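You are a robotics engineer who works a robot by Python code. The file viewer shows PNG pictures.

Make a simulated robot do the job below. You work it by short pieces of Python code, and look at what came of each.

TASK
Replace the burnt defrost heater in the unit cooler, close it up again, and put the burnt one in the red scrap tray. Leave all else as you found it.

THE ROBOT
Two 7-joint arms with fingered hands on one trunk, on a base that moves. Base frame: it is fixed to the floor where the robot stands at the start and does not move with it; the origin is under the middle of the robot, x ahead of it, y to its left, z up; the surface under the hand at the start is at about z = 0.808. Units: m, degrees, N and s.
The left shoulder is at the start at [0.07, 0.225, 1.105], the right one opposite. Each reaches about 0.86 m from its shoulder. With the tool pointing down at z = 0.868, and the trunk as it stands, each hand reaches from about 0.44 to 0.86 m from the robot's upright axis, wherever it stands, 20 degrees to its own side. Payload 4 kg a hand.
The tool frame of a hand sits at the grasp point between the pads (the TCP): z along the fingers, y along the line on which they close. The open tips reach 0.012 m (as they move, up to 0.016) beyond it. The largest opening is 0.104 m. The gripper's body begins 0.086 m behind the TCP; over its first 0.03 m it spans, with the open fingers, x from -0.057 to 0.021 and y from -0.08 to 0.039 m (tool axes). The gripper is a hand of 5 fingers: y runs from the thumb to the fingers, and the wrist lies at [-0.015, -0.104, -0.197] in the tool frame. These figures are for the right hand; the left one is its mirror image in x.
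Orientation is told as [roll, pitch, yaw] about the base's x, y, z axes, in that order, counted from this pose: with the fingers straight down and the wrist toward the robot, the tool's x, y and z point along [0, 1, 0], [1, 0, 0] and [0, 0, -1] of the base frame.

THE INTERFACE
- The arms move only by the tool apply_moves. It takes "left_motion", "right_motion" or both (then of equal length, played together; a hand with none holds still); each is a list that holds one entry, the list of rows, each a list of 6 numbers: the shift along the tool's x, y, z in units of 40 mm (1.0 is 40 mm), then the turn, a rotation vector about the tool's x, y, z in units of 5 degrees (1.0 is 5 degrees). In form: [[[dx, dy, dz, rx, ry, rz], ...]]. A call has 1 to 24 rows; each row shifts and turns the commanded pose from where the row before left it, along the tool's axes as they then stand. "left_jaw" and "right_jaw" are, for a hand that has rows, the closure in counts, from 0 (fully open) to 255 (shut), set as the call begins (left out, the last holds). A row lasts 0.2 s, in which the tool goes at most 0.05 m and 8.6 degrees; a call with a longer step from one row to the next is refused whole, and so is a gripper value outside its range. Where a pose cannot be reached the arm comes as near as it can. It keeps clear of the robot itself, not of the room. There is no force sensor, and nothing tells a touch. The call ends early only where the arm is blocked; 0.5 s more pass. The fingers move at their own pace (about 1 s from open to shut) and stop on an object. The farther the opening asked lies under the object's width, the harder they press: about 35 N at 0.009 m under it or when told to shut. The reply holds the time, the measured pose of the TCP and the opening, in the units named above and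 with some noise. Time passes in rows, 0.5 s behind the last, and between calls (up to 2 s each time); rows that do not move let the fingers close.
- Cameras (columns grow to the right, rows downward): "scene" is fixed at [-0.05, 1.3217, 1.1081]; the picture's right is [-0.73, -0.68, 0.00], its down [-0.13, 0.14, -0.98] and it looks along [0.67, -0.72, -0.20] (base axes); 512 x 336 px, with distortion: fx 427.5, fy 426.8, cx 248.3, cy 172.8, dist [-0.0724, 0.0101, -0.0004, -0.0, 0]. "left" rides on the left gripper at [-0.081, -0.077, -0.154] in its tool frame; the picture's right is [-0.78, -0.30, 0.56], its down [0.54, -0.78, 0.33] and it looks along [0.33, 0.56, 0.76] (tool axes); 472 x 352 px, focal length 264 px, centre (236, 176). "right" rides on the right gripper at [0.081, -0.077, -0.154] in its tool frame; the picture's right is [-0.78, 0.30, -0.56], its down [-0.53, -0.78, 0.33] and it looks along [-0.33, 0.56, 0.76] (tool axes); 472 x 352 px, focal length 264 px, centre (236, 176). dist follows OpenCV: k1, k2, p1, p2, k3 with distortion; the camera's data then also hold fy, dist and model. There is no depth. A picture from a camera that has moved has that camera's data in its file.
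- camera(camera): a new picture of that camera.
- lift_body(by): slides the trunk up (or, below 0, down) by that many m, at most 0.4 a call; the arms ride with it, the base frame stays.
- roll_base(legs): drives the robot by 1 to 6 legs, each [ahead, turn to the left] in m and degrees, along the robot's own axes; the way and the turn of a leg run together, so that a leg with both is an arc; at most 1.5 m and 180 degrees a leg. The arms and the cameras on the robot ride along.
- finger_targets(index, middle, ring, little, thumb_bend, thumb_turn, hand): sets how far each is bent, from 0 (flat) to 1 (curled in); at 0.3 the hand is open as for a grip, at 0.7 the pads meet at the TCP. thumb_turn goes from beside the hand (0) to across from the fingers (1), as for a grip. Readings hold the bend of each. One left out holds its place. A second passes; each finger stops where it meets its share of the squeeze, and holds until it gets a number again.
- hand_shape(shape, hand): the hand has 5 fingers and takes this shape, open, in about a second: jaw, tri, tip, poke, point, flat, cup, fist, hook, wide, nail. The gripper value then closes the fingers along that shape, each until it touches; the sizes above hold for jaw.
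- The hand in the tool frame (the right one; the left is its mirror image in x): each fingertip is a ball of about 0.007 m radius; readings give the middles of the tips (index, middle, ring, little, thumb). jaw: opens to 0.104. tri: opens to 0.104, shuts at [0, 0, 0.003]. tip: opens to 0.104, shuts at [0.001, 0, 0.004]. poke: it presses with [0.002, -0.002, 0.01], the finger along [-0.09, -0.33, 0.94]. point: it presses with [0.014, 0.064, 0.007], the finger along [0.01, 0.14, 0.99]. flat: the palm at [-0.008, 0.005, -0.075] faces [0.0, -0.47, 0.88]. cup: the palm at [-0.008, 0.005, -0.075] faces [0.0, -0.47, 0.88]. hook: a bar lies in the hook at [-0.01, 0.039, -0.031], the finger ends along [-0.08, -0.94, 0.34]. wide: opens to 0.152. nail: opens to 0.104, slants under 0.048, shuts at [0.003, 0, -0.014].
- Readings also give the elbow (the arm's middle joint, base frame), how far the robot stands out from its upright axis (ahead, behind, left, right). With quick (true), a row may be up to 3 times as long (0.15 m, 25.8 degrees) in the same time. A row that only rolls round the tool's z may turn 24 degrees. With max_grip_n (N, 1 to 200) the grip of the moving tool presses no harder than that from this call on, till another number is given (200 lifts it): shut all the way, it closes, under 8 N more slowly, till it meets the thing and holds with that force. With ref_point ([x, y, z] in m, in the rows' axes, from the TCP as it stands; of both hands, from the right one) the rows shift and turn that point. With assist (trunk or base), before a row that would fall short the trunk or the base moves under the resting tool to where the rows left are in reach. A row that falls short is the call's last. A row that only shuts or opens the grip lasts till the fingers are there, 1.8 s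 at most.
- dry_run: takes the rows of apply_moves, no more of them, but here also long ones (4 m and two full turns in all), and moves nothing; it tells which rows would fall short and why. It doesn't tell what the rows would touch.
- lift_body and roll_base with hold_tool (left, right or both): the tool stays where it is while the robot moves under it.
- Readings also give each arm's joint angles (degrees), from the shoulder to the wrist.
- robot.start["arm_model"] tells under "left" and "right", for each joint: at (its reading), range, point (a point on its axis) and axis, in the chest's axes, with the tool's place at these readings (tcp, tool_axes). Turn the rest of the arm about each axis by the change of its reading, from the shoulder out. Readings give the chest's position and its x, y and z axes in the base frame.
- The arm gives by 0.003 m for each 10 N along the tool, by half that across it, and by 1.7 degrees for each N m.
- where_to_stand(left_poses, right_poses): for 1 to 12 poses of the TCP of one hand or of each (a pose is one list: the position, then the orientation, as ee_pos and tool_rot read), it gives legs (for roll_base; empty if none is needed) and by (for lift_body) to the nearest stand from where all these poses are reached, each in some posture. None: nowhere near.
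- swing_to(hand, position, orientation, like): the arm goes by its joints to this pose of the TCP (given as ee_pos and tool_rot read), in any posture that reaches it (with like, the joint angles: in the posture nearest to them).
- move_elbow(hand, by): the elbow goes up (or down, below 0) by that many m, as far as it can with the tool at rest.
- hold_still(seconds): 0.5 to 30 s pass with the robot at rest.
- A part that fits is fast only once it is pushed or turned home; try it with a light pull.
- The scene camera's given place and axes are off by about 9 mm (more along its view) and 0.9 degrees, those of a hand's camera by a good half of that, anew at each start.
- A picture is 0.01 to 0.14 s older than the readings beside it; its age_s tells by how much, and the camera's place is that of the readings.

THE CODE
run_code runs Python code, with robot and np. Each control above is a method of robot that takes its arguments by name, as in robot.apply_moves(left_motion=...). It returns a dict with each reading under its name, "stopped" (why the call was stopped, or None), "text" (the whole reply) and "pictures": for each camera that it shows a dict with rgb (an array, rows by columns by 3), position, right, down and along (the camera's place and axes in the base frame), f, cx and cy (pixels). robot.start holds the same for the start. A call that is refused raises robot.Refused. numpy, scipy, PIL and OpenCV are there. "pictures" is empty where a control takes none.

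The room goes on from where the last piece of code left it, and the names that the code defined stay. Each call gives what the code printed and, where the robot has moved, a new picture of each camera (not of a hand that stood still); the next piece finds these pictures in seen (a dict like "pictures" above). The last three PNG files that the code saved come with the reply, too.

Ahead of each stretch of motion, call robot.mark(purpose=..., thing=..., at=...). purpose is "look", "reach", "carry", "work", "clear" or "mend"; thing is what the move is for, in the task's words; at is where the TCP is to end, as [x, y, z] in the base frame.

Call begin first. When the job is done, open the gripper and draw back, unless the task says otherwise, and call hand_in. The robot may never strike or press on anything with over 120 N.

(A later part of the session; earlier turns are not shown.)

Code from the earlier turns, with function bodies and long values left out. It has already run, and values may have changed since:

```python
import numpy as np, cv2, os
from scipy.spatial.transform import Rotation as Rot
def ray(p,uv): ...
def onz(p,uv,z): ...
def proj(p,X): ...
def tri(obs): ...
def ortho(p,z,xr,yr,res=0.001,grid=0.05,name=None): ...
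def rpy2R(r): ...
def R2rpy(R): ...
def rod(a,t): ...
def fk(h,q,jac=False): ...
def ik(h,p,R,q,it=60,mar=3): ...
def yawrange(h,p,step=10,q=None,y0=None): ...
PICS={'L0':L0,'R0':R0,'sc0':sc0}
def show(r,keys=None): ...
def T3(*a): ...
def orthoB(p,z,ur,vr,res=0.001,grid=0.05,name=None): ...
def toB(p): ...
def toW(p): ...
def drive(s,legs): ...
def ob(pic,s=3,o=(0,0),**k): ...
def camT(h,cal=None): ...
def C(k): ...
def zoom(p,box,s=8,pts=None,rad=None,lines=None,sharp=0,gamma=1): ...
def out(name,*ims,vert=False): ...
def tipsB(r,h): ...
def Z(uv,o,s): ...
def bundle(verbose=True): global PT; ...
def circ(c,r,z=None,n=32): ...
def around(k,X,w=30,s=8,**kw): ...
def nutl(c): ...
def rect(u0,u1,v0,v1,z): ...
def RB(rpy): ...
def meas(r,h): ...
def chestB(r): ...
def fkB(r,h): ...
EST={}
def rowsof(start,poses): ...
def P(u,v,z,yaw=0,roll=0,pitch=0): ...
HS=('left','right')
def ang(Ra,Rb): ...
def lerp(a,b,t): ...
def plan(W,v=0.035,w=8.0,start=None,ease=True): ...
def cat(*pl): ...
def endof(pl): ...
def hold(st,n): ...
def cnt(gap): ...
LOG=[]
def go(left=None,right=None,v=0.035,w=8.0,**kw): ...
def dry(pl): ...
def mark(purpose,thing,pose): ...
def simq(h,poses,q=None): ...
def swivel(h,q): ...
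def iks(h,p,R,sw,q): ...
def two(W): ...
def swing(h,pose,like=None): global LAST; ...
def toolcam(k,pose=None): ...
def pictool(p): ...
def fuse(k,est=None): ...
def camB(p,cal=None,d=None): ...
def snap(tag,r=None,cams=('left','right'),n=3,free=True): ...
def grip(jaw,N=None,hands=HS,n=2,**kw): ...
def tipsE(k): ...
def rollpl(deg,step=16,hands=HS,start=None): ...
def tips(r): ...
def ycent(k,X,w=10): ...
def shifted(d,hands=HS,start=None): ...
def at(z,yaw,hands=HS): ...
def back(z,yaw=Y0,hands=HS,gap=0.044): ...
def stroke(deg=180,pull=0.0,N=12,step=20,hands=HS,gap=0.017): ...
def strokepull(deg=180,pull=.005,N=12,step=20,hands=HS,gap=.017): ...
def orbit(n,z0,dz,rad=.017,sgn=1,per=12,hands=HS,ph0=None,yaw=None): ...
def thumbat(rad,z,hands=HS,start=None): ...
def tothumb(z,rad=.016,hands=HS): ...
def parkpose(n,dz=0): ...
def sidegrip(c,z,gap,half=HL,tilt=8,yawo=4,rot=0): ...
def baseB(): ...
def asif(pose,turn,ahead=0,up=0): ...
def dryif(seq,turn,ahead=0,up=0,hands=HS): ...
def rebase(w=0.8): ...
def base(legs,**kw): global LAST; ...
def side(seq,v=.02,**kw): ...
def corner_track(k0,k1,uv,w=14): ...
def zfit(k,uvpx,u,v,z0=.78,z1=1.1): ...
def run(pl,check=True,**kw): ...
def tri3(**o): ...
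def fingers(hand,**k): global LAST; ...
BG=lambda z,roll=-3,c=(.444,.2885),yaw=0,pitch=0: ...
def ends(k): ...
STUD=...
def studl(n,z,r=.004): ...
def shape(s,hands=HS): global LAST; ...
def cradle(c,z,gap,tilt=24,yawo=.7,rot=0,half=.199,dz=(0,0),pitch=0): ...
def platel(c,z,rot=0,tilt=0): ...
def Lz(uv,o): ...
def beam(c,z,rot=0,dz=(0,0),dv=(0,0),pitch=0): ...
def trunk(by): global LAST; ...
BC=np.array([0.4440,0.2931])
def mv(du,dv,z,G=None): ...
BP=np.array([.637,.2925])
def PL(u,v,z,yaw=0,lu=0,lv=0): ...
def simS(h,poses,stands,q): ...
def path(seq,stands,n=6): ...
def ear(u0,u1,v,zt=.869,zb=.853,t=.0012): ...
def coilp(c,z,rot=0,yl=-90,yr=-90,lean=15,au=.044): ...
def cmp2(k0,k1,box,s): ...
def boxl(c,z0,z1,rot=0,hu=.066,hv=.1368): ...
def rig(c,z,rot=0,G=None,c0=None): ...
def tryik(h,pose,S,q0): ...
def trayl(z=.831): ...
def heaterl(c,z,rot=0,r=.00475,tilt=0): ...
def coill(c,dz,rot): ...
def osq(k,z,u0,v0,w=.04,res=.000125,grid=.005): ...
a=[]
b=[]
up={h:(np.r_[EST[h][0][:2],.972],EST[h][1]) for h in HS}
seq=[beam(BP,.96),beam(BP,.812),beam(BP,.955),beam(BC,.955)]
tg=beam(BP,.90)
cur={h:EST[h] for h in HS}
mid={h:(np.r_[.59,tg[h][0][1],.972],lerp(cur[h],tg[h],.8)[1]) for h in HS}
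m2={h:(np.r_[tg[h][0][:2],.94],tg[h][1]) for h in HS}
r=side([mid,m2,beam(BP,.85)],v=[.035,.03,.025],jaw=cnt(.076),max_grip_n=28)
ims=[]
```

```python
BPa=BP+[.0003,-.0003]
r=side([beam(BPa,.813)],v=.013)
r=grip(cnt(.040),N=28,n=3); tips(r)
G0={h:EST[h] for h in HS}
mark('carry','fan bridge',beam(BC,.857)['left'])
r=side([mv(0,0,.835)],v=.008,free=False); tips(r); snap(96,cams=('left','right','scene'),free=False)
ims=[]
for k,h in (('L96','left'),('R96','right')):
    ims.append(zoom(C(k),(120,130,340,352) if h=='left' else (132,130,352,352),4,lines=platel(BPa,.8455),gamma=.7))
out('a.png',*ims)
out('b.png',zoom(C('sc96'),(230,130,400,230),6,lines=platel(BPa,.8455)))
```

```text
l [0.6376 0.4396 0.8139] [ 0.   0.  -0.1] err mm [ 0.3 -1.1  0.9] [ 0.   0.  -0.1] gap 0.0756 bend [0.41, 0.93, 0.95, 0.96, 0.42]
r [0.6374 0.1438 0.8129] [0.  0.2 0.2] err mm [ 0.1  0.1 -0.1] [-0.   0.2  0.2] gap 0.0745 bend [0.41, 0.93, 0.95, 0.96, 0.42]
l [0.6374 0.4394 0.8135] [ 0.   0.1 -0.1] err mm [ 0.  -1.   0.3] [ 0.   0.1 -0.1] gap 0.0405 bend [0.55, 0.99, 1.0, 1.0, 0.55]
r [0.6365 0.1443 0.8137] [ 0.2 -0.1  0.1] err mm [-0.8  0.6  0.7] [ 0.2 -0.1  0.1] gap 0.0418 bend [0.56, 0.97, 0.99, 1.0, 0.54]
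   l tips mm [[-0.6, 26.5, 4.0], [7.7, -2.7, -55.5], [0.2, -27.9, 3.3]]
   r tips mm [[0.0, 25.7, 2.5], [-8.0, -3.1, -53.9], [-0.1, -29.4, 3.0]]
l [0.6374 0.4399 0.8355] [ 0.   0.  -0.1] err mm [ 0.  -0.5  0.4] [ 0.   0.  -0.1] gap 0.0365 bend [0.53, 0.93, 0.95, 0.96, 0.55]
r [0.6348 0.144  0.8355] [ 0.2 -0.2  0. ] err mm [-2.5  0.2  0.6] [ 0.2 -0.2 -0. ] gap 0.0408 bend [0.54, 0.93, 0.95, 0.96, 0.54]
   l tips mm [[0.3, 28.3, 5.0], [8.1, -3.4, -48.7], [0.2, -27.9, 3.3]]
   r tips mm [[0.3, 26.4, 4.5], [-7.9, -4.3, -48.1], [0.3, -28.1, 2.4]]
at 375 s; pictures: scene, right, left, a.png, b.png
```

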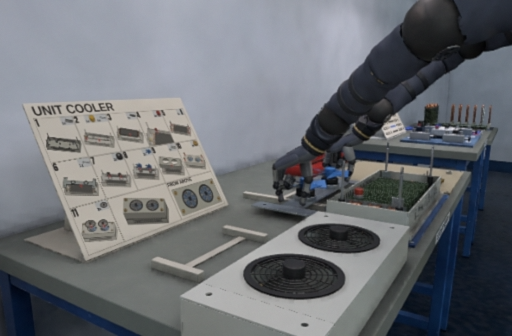

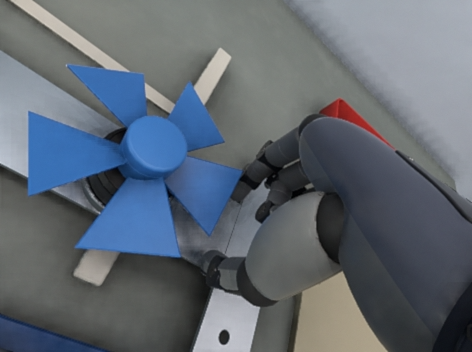

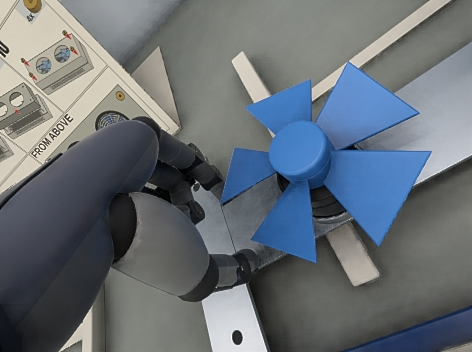

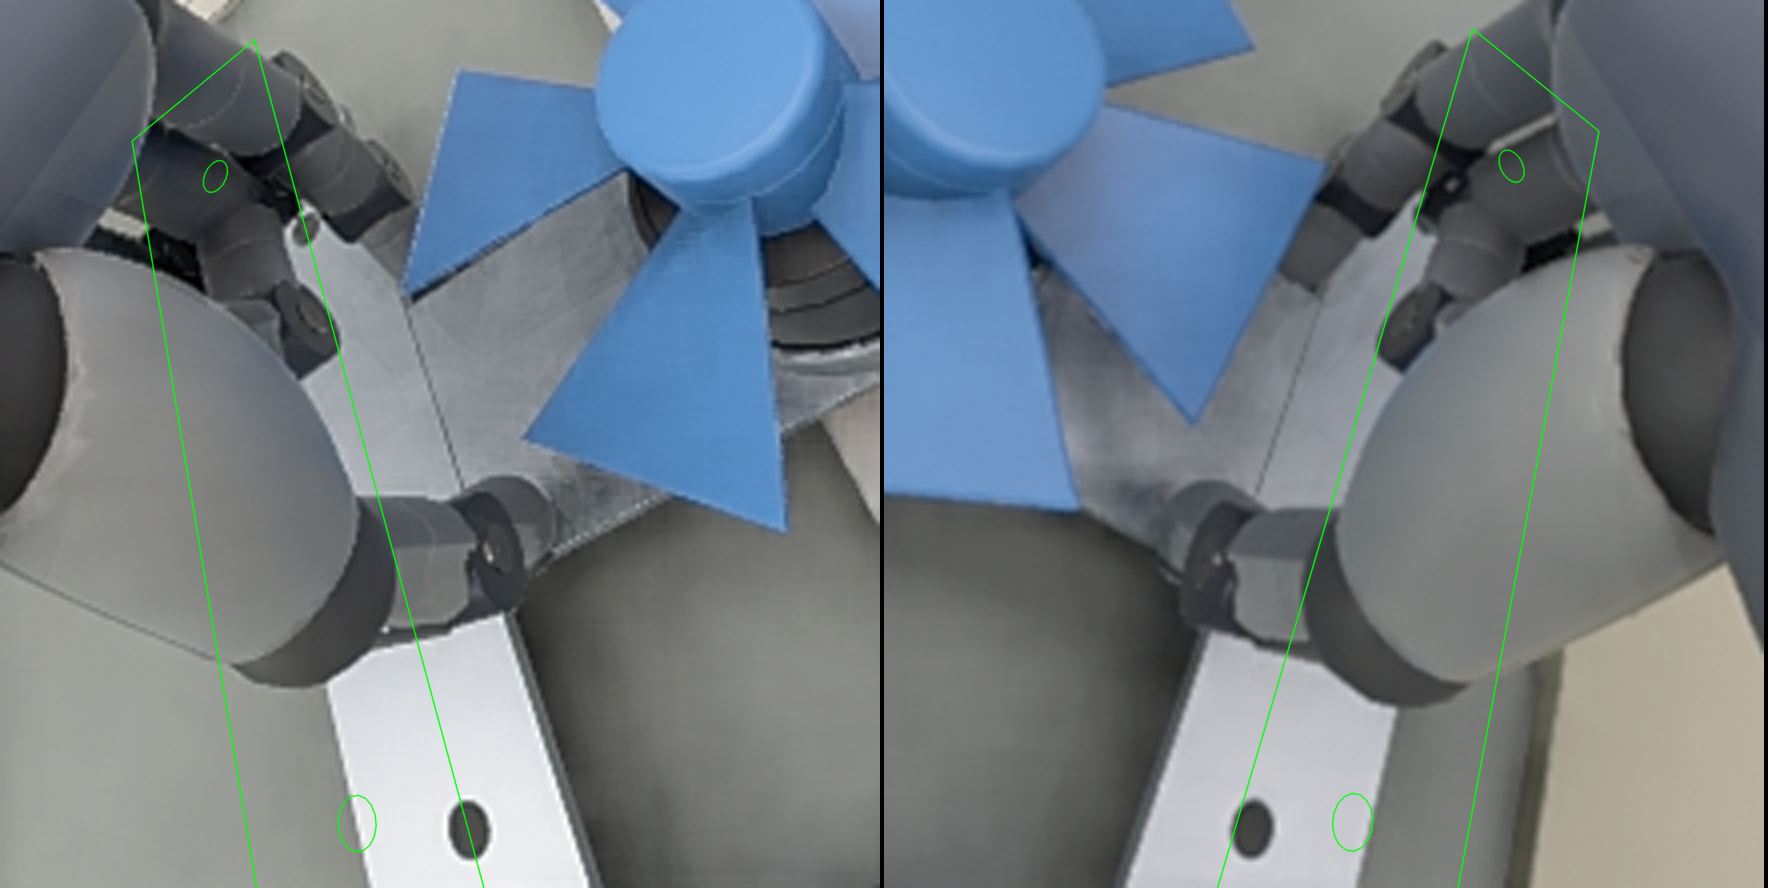

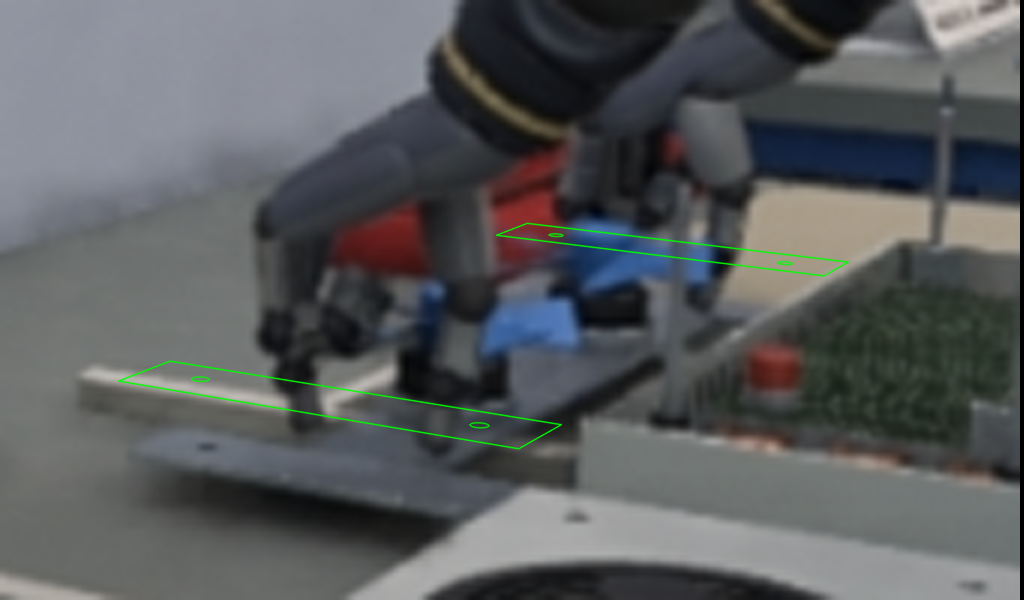

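```python
def pl_lines(c,z,rot=0,tilt=0):
    Rz=Rot.from_euler('yz',[tilt,rot],degrees=True).as_matrix(); T=lambda X:np.array(X,float)@Rz.T+np.r_[c,z]
    L=[T([[-.085,s*.1995,0],[.085,s*.1995,0],[.085,s*.160,0],[-.085,s*.160,0],[-.085,s*.1995,0]]) for s in (1,-1)]
    return L+[T(circ([a*.06,s*.1781,0],.0042,n=20)) for a in (1,-1) for s in (1,-1)]+[T([[s*.028,-.16,0],[s*.028,.16,0]]) for s in (1,-1)]
out('a.png',*[ortho(C(k),.8185,(.545,.725),vr,res=.0002,grid=.01) for k,vr in (('L95',(.41,.50)),('L96',(.41,.50)),('R95',(.085,.175)),('R96',(.085,.175)))])
out('b.png',zoom(C('sc95'),(240,160,350,225),8,gamma=.7),zoom(C('sc96'),(240,160,350,225),8,gamma=.7))
for e,r in LOG[-4:]: print(r['t'],[ (r[h+'_finger_gap'],r[h+'_bend']) for h in HS])
print(LOG[-2][1]['text'])
```

```text
369.3 [(0.0756, [0.41, 0.93, 0.95, 0.96, 0.42, 1.0]), (0.0745, [0.41, 0.93, 0.95, 0.96, 0.42, 1.0])]
370.5 [(0.0756, [0.41, 0.93, 0.95, 0.96, 0.42, 1.0]), (0.0745, [0.41, 0.93, 0.95, 0.96, 0.42, 1.0])]
373.0 [(0.0405, [0.55, 0.99, 1.0, 1.0, 0.55, 1.0]), (0.0418, [0.56, 0.97, 0.99, 1.0, 0.54, 1.0])]
375.2 [(0.0365, [0.53, 0.93, 0.95, 0.96, 0.55, 1.0]), (0.0408, [0.54, 0.93, 0.95, 0.96, 0.54, 1.0])]
t: 373.0
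left_ee_pos: [0.5428, 0.552, 0.8135]
left_tool_rot: [0.0, 0.1, 10.8]
left_finger_gap: 0.0405
left_shape: tip
left_bend: [0.55, 0.99, 1.0, 1.0, 0.55, 1.0]
left_fingertips: [[-0.0006, 0.0265, 0.004], [0.0077, -0.0027, -0.0555], [0.0255, -0.0053, -0.0636], [0.0377, -0.0058, -0.0683], [0.0002, -0.0279, 0.0033]]
left_joint angles: [63.5, 17.3, -101.4, 51.5, 40.6, -36.3, 67.1]
left_elbow: [0.1942, 0.6594, 1.1709]
right_ee_pos: [0.5977, 0.2621, 0.8137]
right_tool_rot: [0.2, -0.1, 11.0]
right_finger_gap: 0.0418
right_shape: tip
right_bend: [0.56, 0.97, 0.99, 1.0, 0.54, 1.0]
right_fingertips: [[0.0, 0.0257, 0.0025], [-0.008, -0.0031, -0.0539], [-0.0253, -0.0057, -0.0617], [-0.0372, -0.0071, -0.0681], [-0.0001, -0.0294, 0.003]]
right_joint angles: [72.1, 17.1, -122.7, 52.9, -131.7, 28.1, -101.1]
right_elbow: [0.3259, 0.0603, 1.2087]
left joints allow a turn about the tool's z of: [20.0, -50.0]
right joints allow a turn about the tool's z of: [60.0, -10.0]
trunk travel left (down, up): [-0.813, 0.127]
robot x, y, heading: [-0.0978, 0.2898, 10.9]
stands out: [0.729, 0.27, 0.378, 0.386]
chest position: [-0.0957, 0.2905, 1.3173]
chest axes: [[0.9819, 0.1895, -0.0011], [-0.1895, 0.9819, -0.0001], [0.0011, 0.0003, 1.0]]
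at 375 s; pictures: a.png, b.png
```

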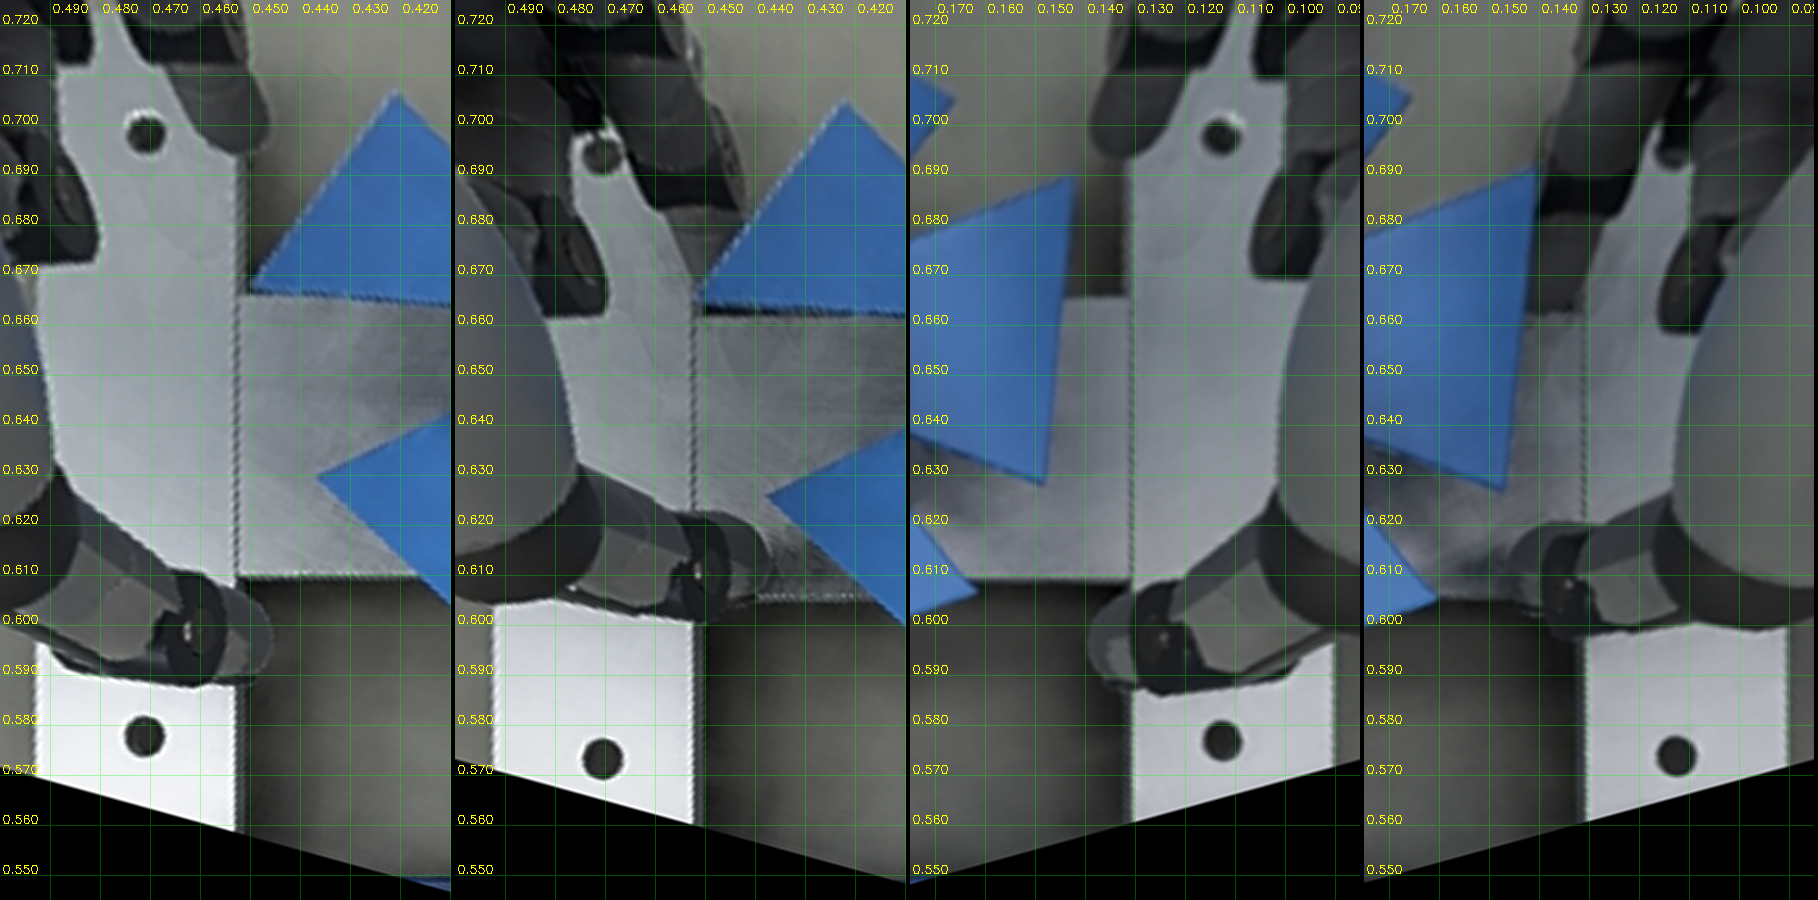

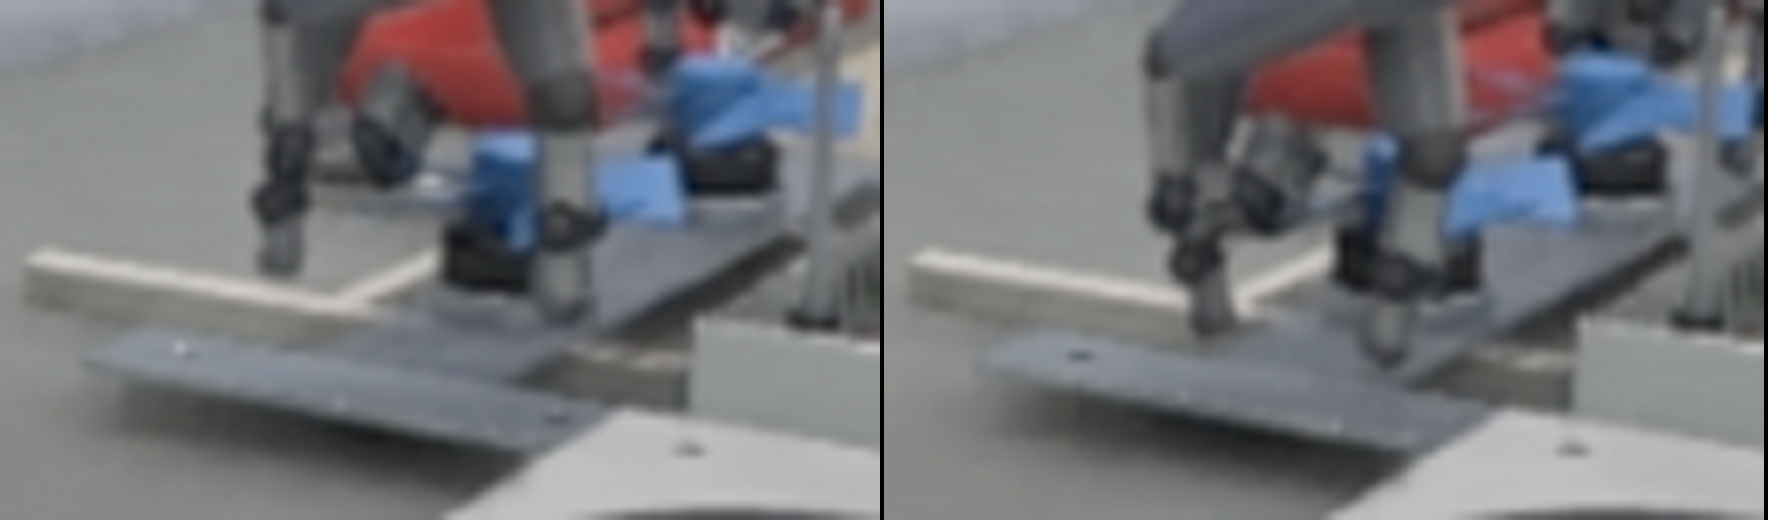

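```python
BPa=np.array([.6337,.2921])
mark('mend','fan bridge',beam(BPa,.812)['left'])
rebase(.4)
r=run(plan({h:[beam(BPa,.836)[h]] for h in HS},v=.002),jaw=cnt(.076),quiet=True); tips(r)
assert min(r[h+'_finger_gap'] for h in HS)>.066
r=side([beam(BPa,.812)],v=.01)
r=grip(cnt(.031),N=30,n=4); tips(r); snap(97,cams=('left','right','scene'),free=False)
ims=[]
for k,h in (('L97','left'),('R97','right')):
    ims.append(zoom(C(k),(120,130,340,352) if h=='left' else (132,130,352,352),4,lines=pl_lines(BPa,.825),gamma=.7))
out('a.png',*ims)
out('b.png',zoom(C('sc97'),(240,150,350,225),8,gamma=.7),zoom(C('sc97'),(240,150,350,225),8,gamma=.7,lines=pl_lines(BPa,.825)))
```

```text
l tips mm [[0.0, 45.5, 3.6], [8.0, -4.5, -46.9], [-0.3, -46.3, 3.2]]
   r tips mm [[0.2, 44.8, 2.9], [-7.9, -4.3, -48.1], [0.0, -46.0, 2.4]]
l [0.6349 0.44   0.8119] [ 0.   0.  -0.1] err mm [ 1.2 -0.6 -0.1] [ 0.   0.  -0.1] gap 0.0792 bend [0.4, 0.93, 0.95, 0.96, 0.4]
r [0.6342 0.1445 0.8107] [ 0.2 -0.2  0.1] err mm [ 0.5  0.9 -1.3] [ 0.2 -0.2  0.1] gap 0.0739 bend [0.41, 0.93, 0.95, 0.96, 0.42]
l [0.6346 0.4415 0.8105] [0.  0.  0.1] err mm [ 0.6  1.  -1.5] [0.  0.  0.1] gap 0.0379 bend [0.6, 1.0, 1.0, 1.0, 0.53]
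r [0.6338 0.1426 0.812 ] [-0.   0.5 -0.1] err mm [-0.  -1.2  0.3] [-0.   0.5 -0.1] gap 0.0383 bend [0.6, 1.0, 1.0, 1.0, 0.54]
   l tips mm [[-1.7, 22.3, 2.3], [8.1, -2.2, -58.4], [0.0, -21.2, 0.4]]
   r tips mm [[2.2, 21.8, 2.9], [-7.9, -3.2, -58.0], [1.5, -21.5, 1.4]]
at 381 s; pictures: scene, right, left, a.png, b.png
```

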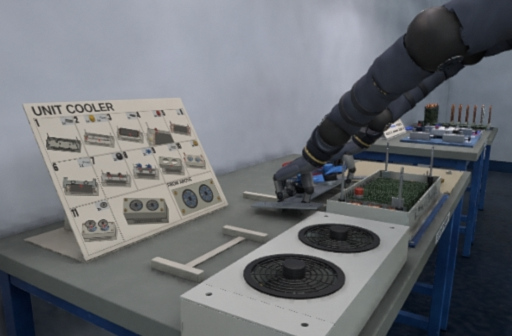

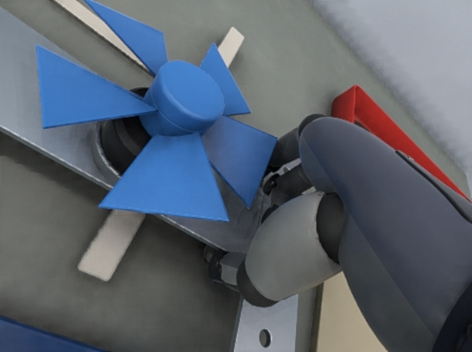

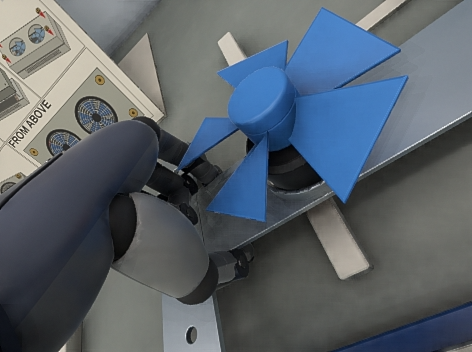

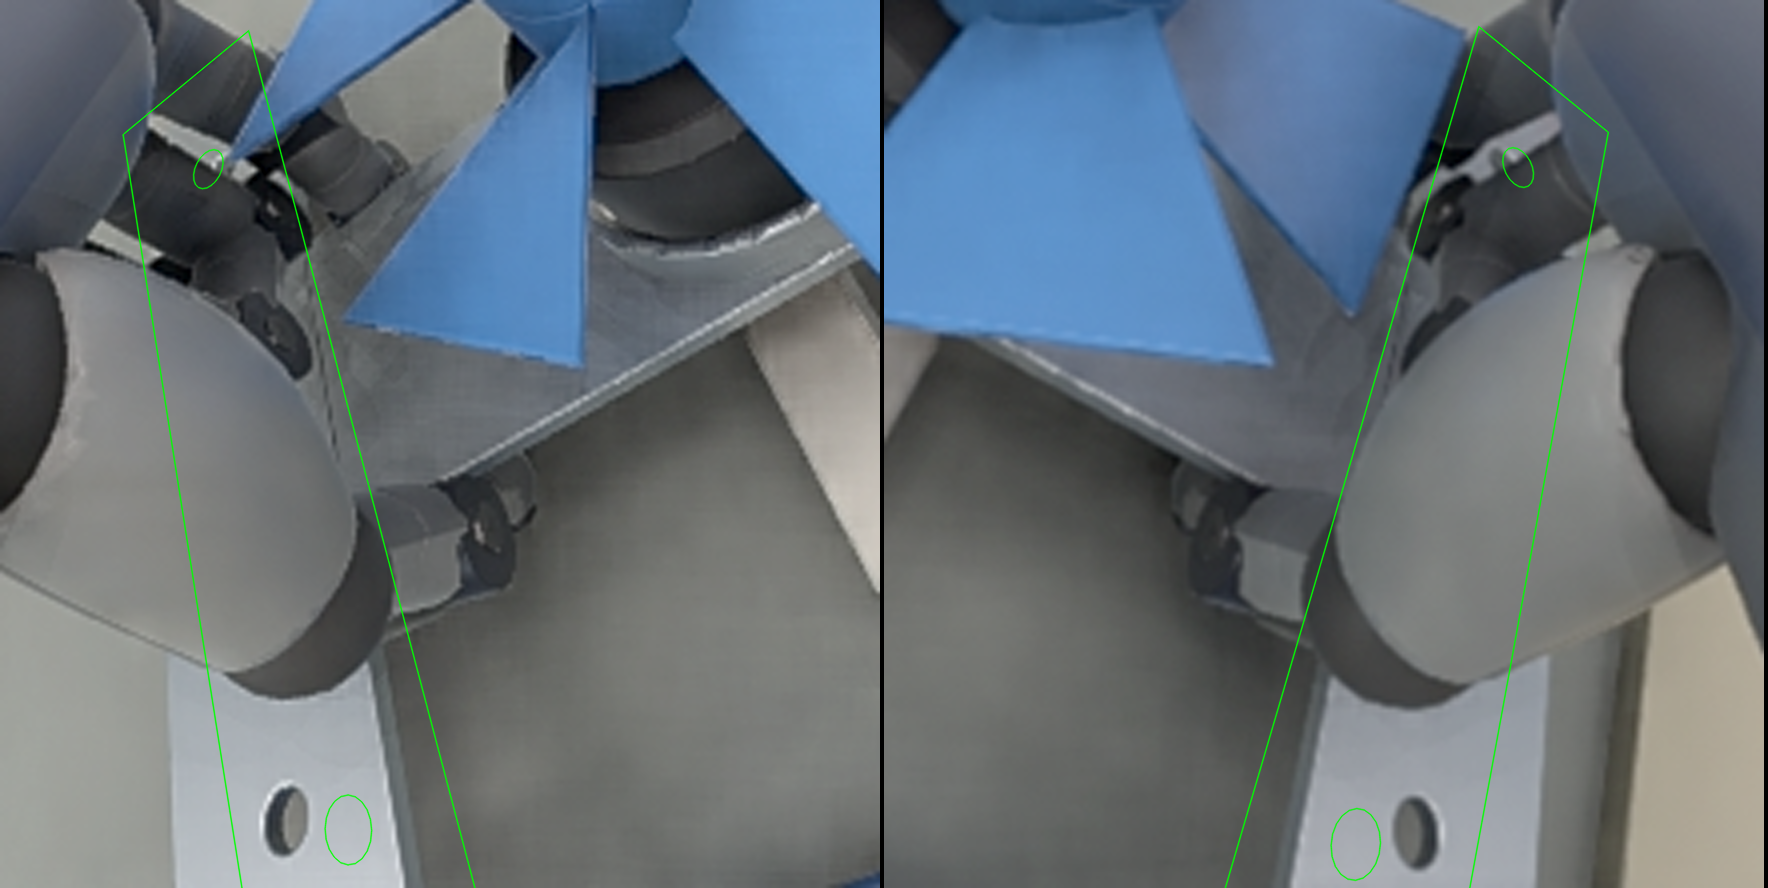

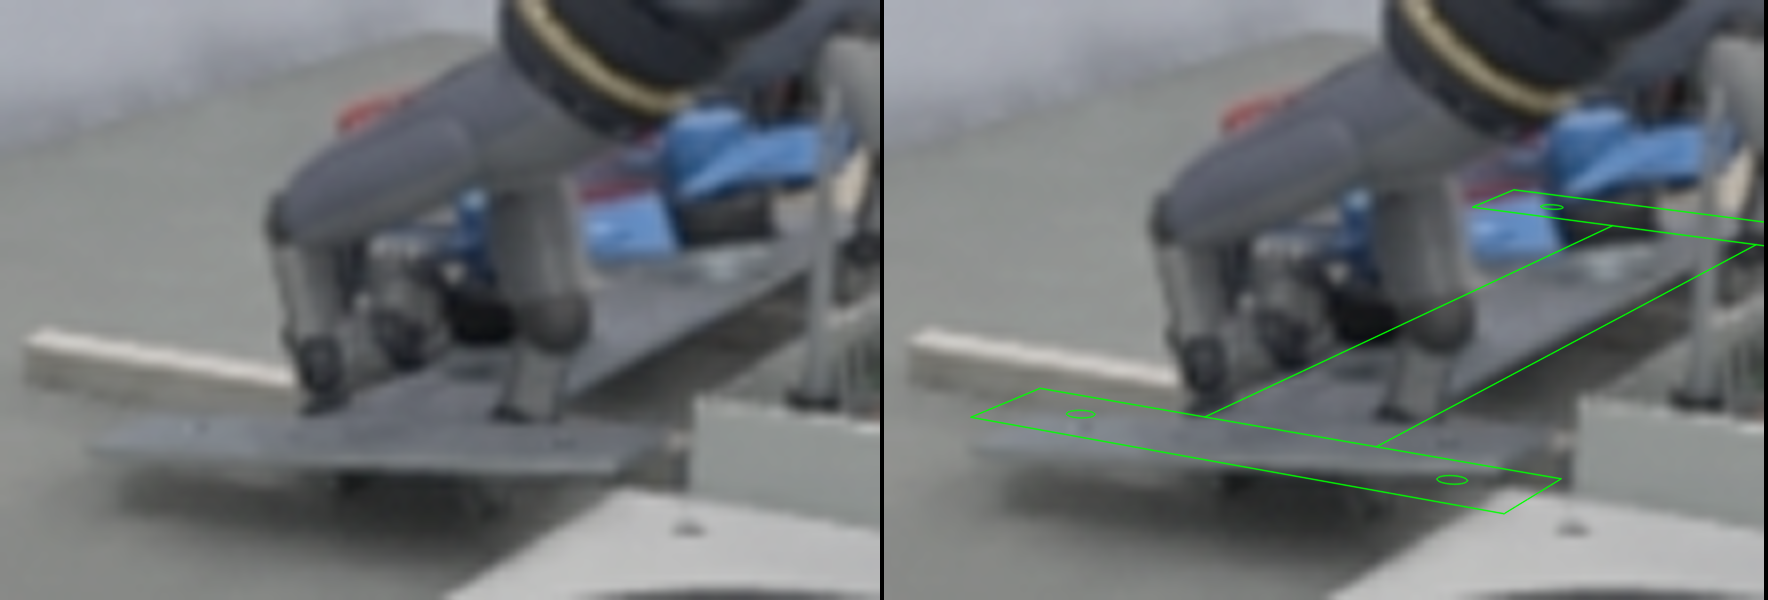

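```python
def bpose(G,c0,c,rot=0,pitch=0,dzs=(0,0)):
    """rigid move of both hands: bridge point c0 -> c, pitch>0 lowers the far side"""
    M=Rot.from_euler('yz',[pitch,rot],degrees=True).as_matrix()
    return {h:(np.array(c)+M@(G[h][0]-c0)+[0,0,dzs[i]],M@G[h][1]) for i,h in enumerate(HS)}
G0={h:EST[h] for h in HS}; c0=np.r_[BPa,.829]
mark('carry','fan bridge',beam(BC,.857)['left'])
r=side([bpose(G0,c0,c0+[0,0,.008],0,-2),bpose(G0,c0,c0+[0,0,.022],0,-7)],v=.006,free=False); tips(r); snap(98,cams=('left','right','scene'),free=False)
ims=[]
for k,h in (('L98','left'),('R98','right')):
    ims.append(zoom(C(k),(120,130,340,352) if h=='left' else (132,130,352,352),4,lines=pl_lines(BPa,.850),gamma=.7))
out('a.png',*ims)
out('b.png',zoom(C('sc98'),(240,140,350,215),8,gamma=.7),zoom(C('sc98'),(240,140,350,215),8,gamma=.7,lines=pl_lines(BPa,.850)))
```

```text
l [0.6367 0.4396 0.8321] [-0.1 -7.  -0.3] err mm [ 0.7 -0.8 -2. ] [-0.1  0.  -0.3] gap 0.0374 bend [0.6, 1.0, 1.0, 1.0, 0.53]
r [0.6379 0.1452 0.8323] [-0.3 -6.7  0.1] err mm [ 1.9  1.4 -1.5] [-0.3  0.3  0. ] gap 0.038 bend [0.59, 1.0, 1.0, 1.0, 0.54]
   l tips mm [[0.2, 22.2, 2.3], [7.7, -2.1, -59.1], [0.5, -21.9, 1.3]]
   r tips mm [[1.0, 22.0, 2.1], [-8.2, -1.8, -58.8], [0.7, -20.8, 1.2]]
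at 382 s; pictures: scene, right, left, a.png, b.png
```

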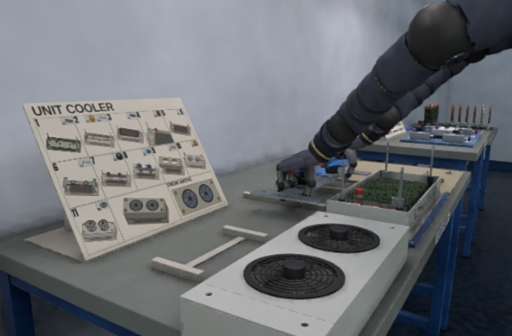

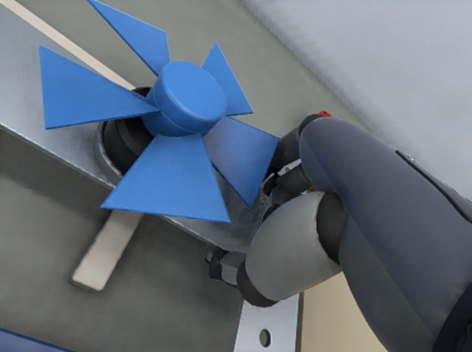

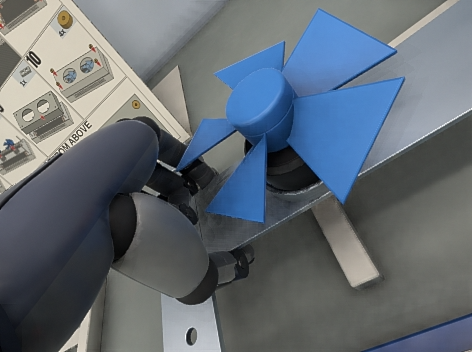

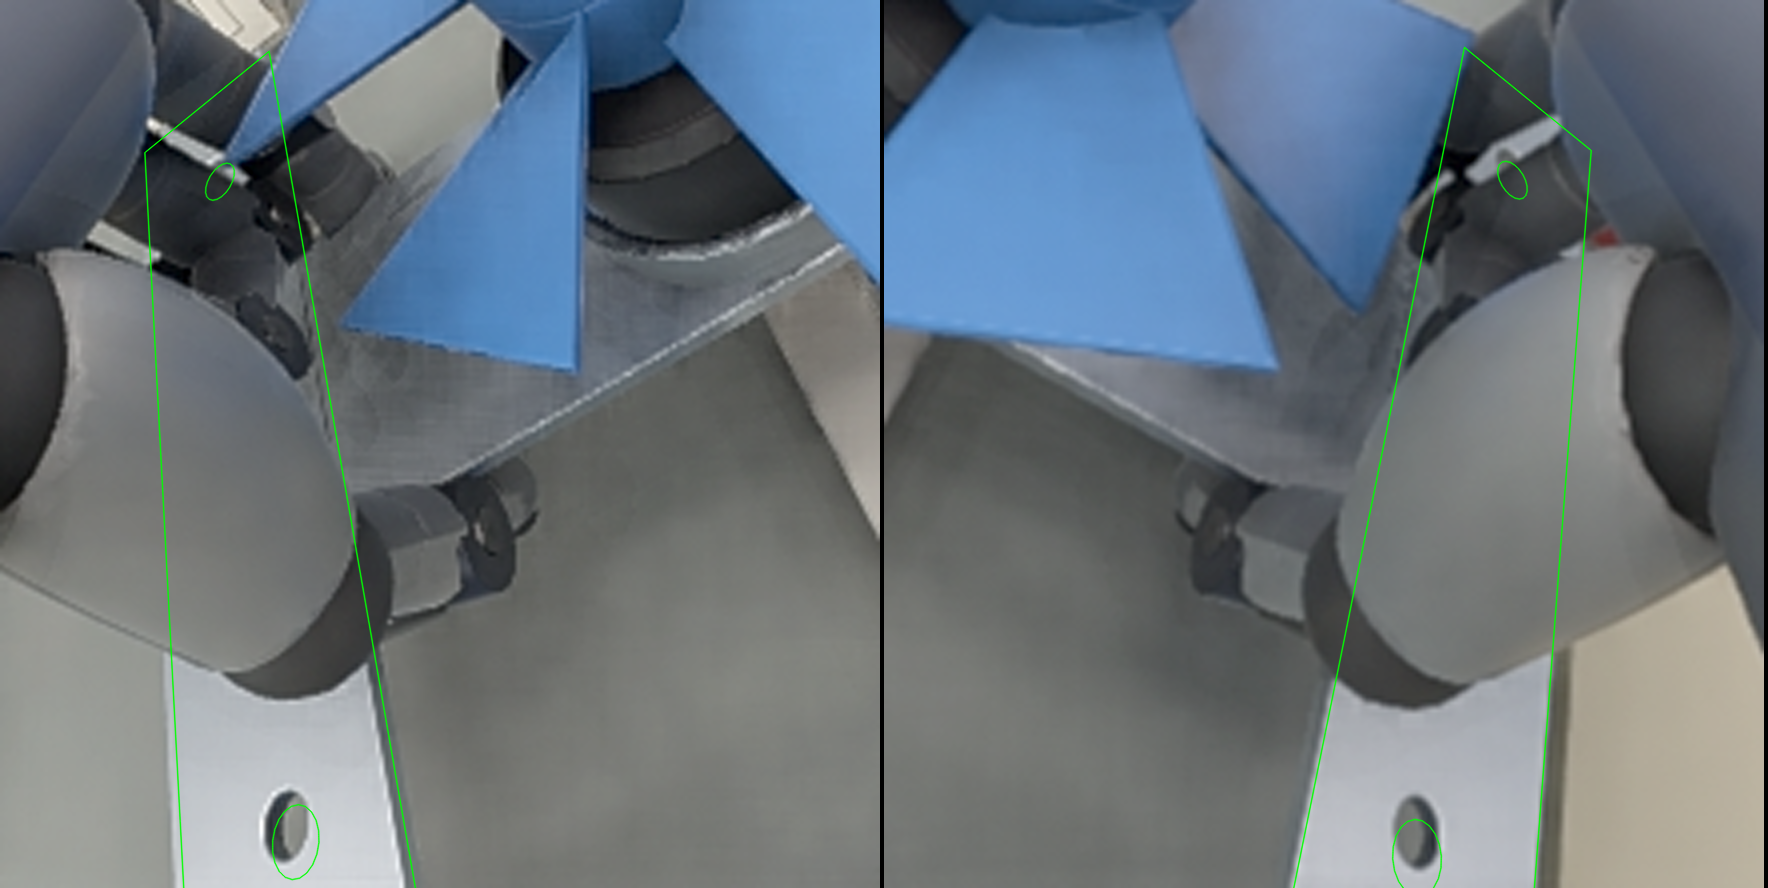

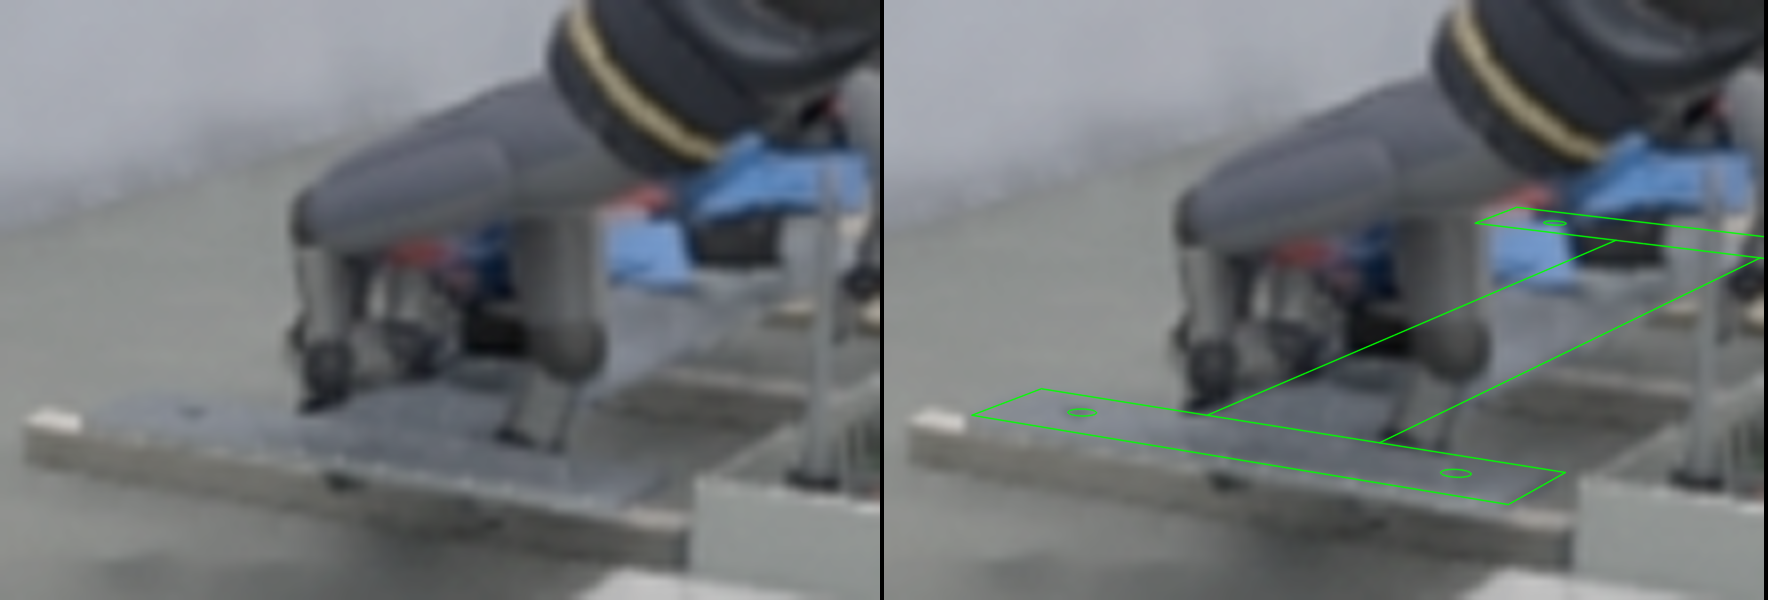

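```python
G0={h:EST[h] for h in HS}; c0=np.array([.6355,.2921,.8505])
SC=np.array([.4440,.2927])
seq=[bpose(G0,c0,[.6355,.2921,.935],0,-.5),bpose(G0,c0,[.61,.2922,.966],0,-.7),bpose(G0,c0,[.465,.2927,.966],0,-.7),bpose(G0,c0,[SC[0],SC[1],.958],0,-.7),bpose(G0,c0,[SC[0],SC[1],.952],0,-.7)]
r=side(seq,v=[.02,.02,.02,.012,.006],free=False); tips(r); show(r); snap(99,cams=('left','right','scene'),free=False)
def studl(z=.9435): return [circ([*STUD[n],z],.0025,n=16) for n in STUD]
def holeview(tag,zp):
    ims=[]
    for k,n in (('L%s'%tag,'NL'),('R%s'%tag,'NR')):
        u,v=STUD[n]
        ims.append(np.vstack([osq(k,zp,round(u,3)-.024,round(v,3)-.024,w=.048,res=.0001,grid=.005),osq(k,.861,round(u,3)-.024,round(v,3)-.024,w=.048,res=.0001,grid=.005)]))
    out('a.png',*ims)
    out('b.png',*[zoom(C(k),b,7,lines=pl_lines(SC,zp)+studl(),gamma=.8) for k,b in (('L%s'%tag,(150,260,275,352)),('R%s'%tag,(197,260,322,352)))])
    out('c.png',zoom(C('sc%s'%tag),(320,115,460,185),6,gamma=.7),zoom(C('sc%s'%tag),(320,115,460,185),6,gamma=.7,lines=pl_lines(SC,zp)))
holeview(99,.952)
```

```text
l [0.4442 0.4411 0.9335] [ 0.2 -7.6 -0. ] err mm [-0.5  0.  -2.1] [0.2 0.1 0.1] gap 0.0376 bend [0.6, 1.0, 1.0, 1.0, 0.54]
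r [0.4455 0.1454 0.9363] [ 0.1 -7.3 -0.2] err mm [0.9 1.  1. ] [ 0.1  0.4 -0.2] gap 0.0377 bend [0.59, 1.0, 1.0, 1.0, 0.53]
   l tips mm [[0.2, 22.2, 2.3], [7.7, -2.1, -59.1], [-0.9, -21.6, 1.6]]
   r tips mm [[-0.5, 22.9, 1.5], [-8.2, -1.8, -58.8], [-0.5, -21.9, 1.0]]
stopped: None t 386.3
left [0.3528 0.5171 0.9335] [0.2, -7.6, 10.9] gap 0.0376 bend [0.6, 1.0, 1.0, 1.0, 0.54, 1.0] q [65.4, 44.2, -102.6, 119.5, 12.3, -73.3, 95.5]
right [0.41   0.227  0.9363] [0.1, -7.3, 10.7] gap 0.0377 bend [0.59, 1.0, 1.0, 1.0, 0.53, 1.0] q [98.0, 31.4, -143.4, 120.2, -164.7, 62.5, -52.2]
base [-0.0978, 0.2898, 10.9] chest [-0.0958, 0.2913, 1.3205]
at 386 s; pictures: scene, right, left, a.png, b.png, c.png
```

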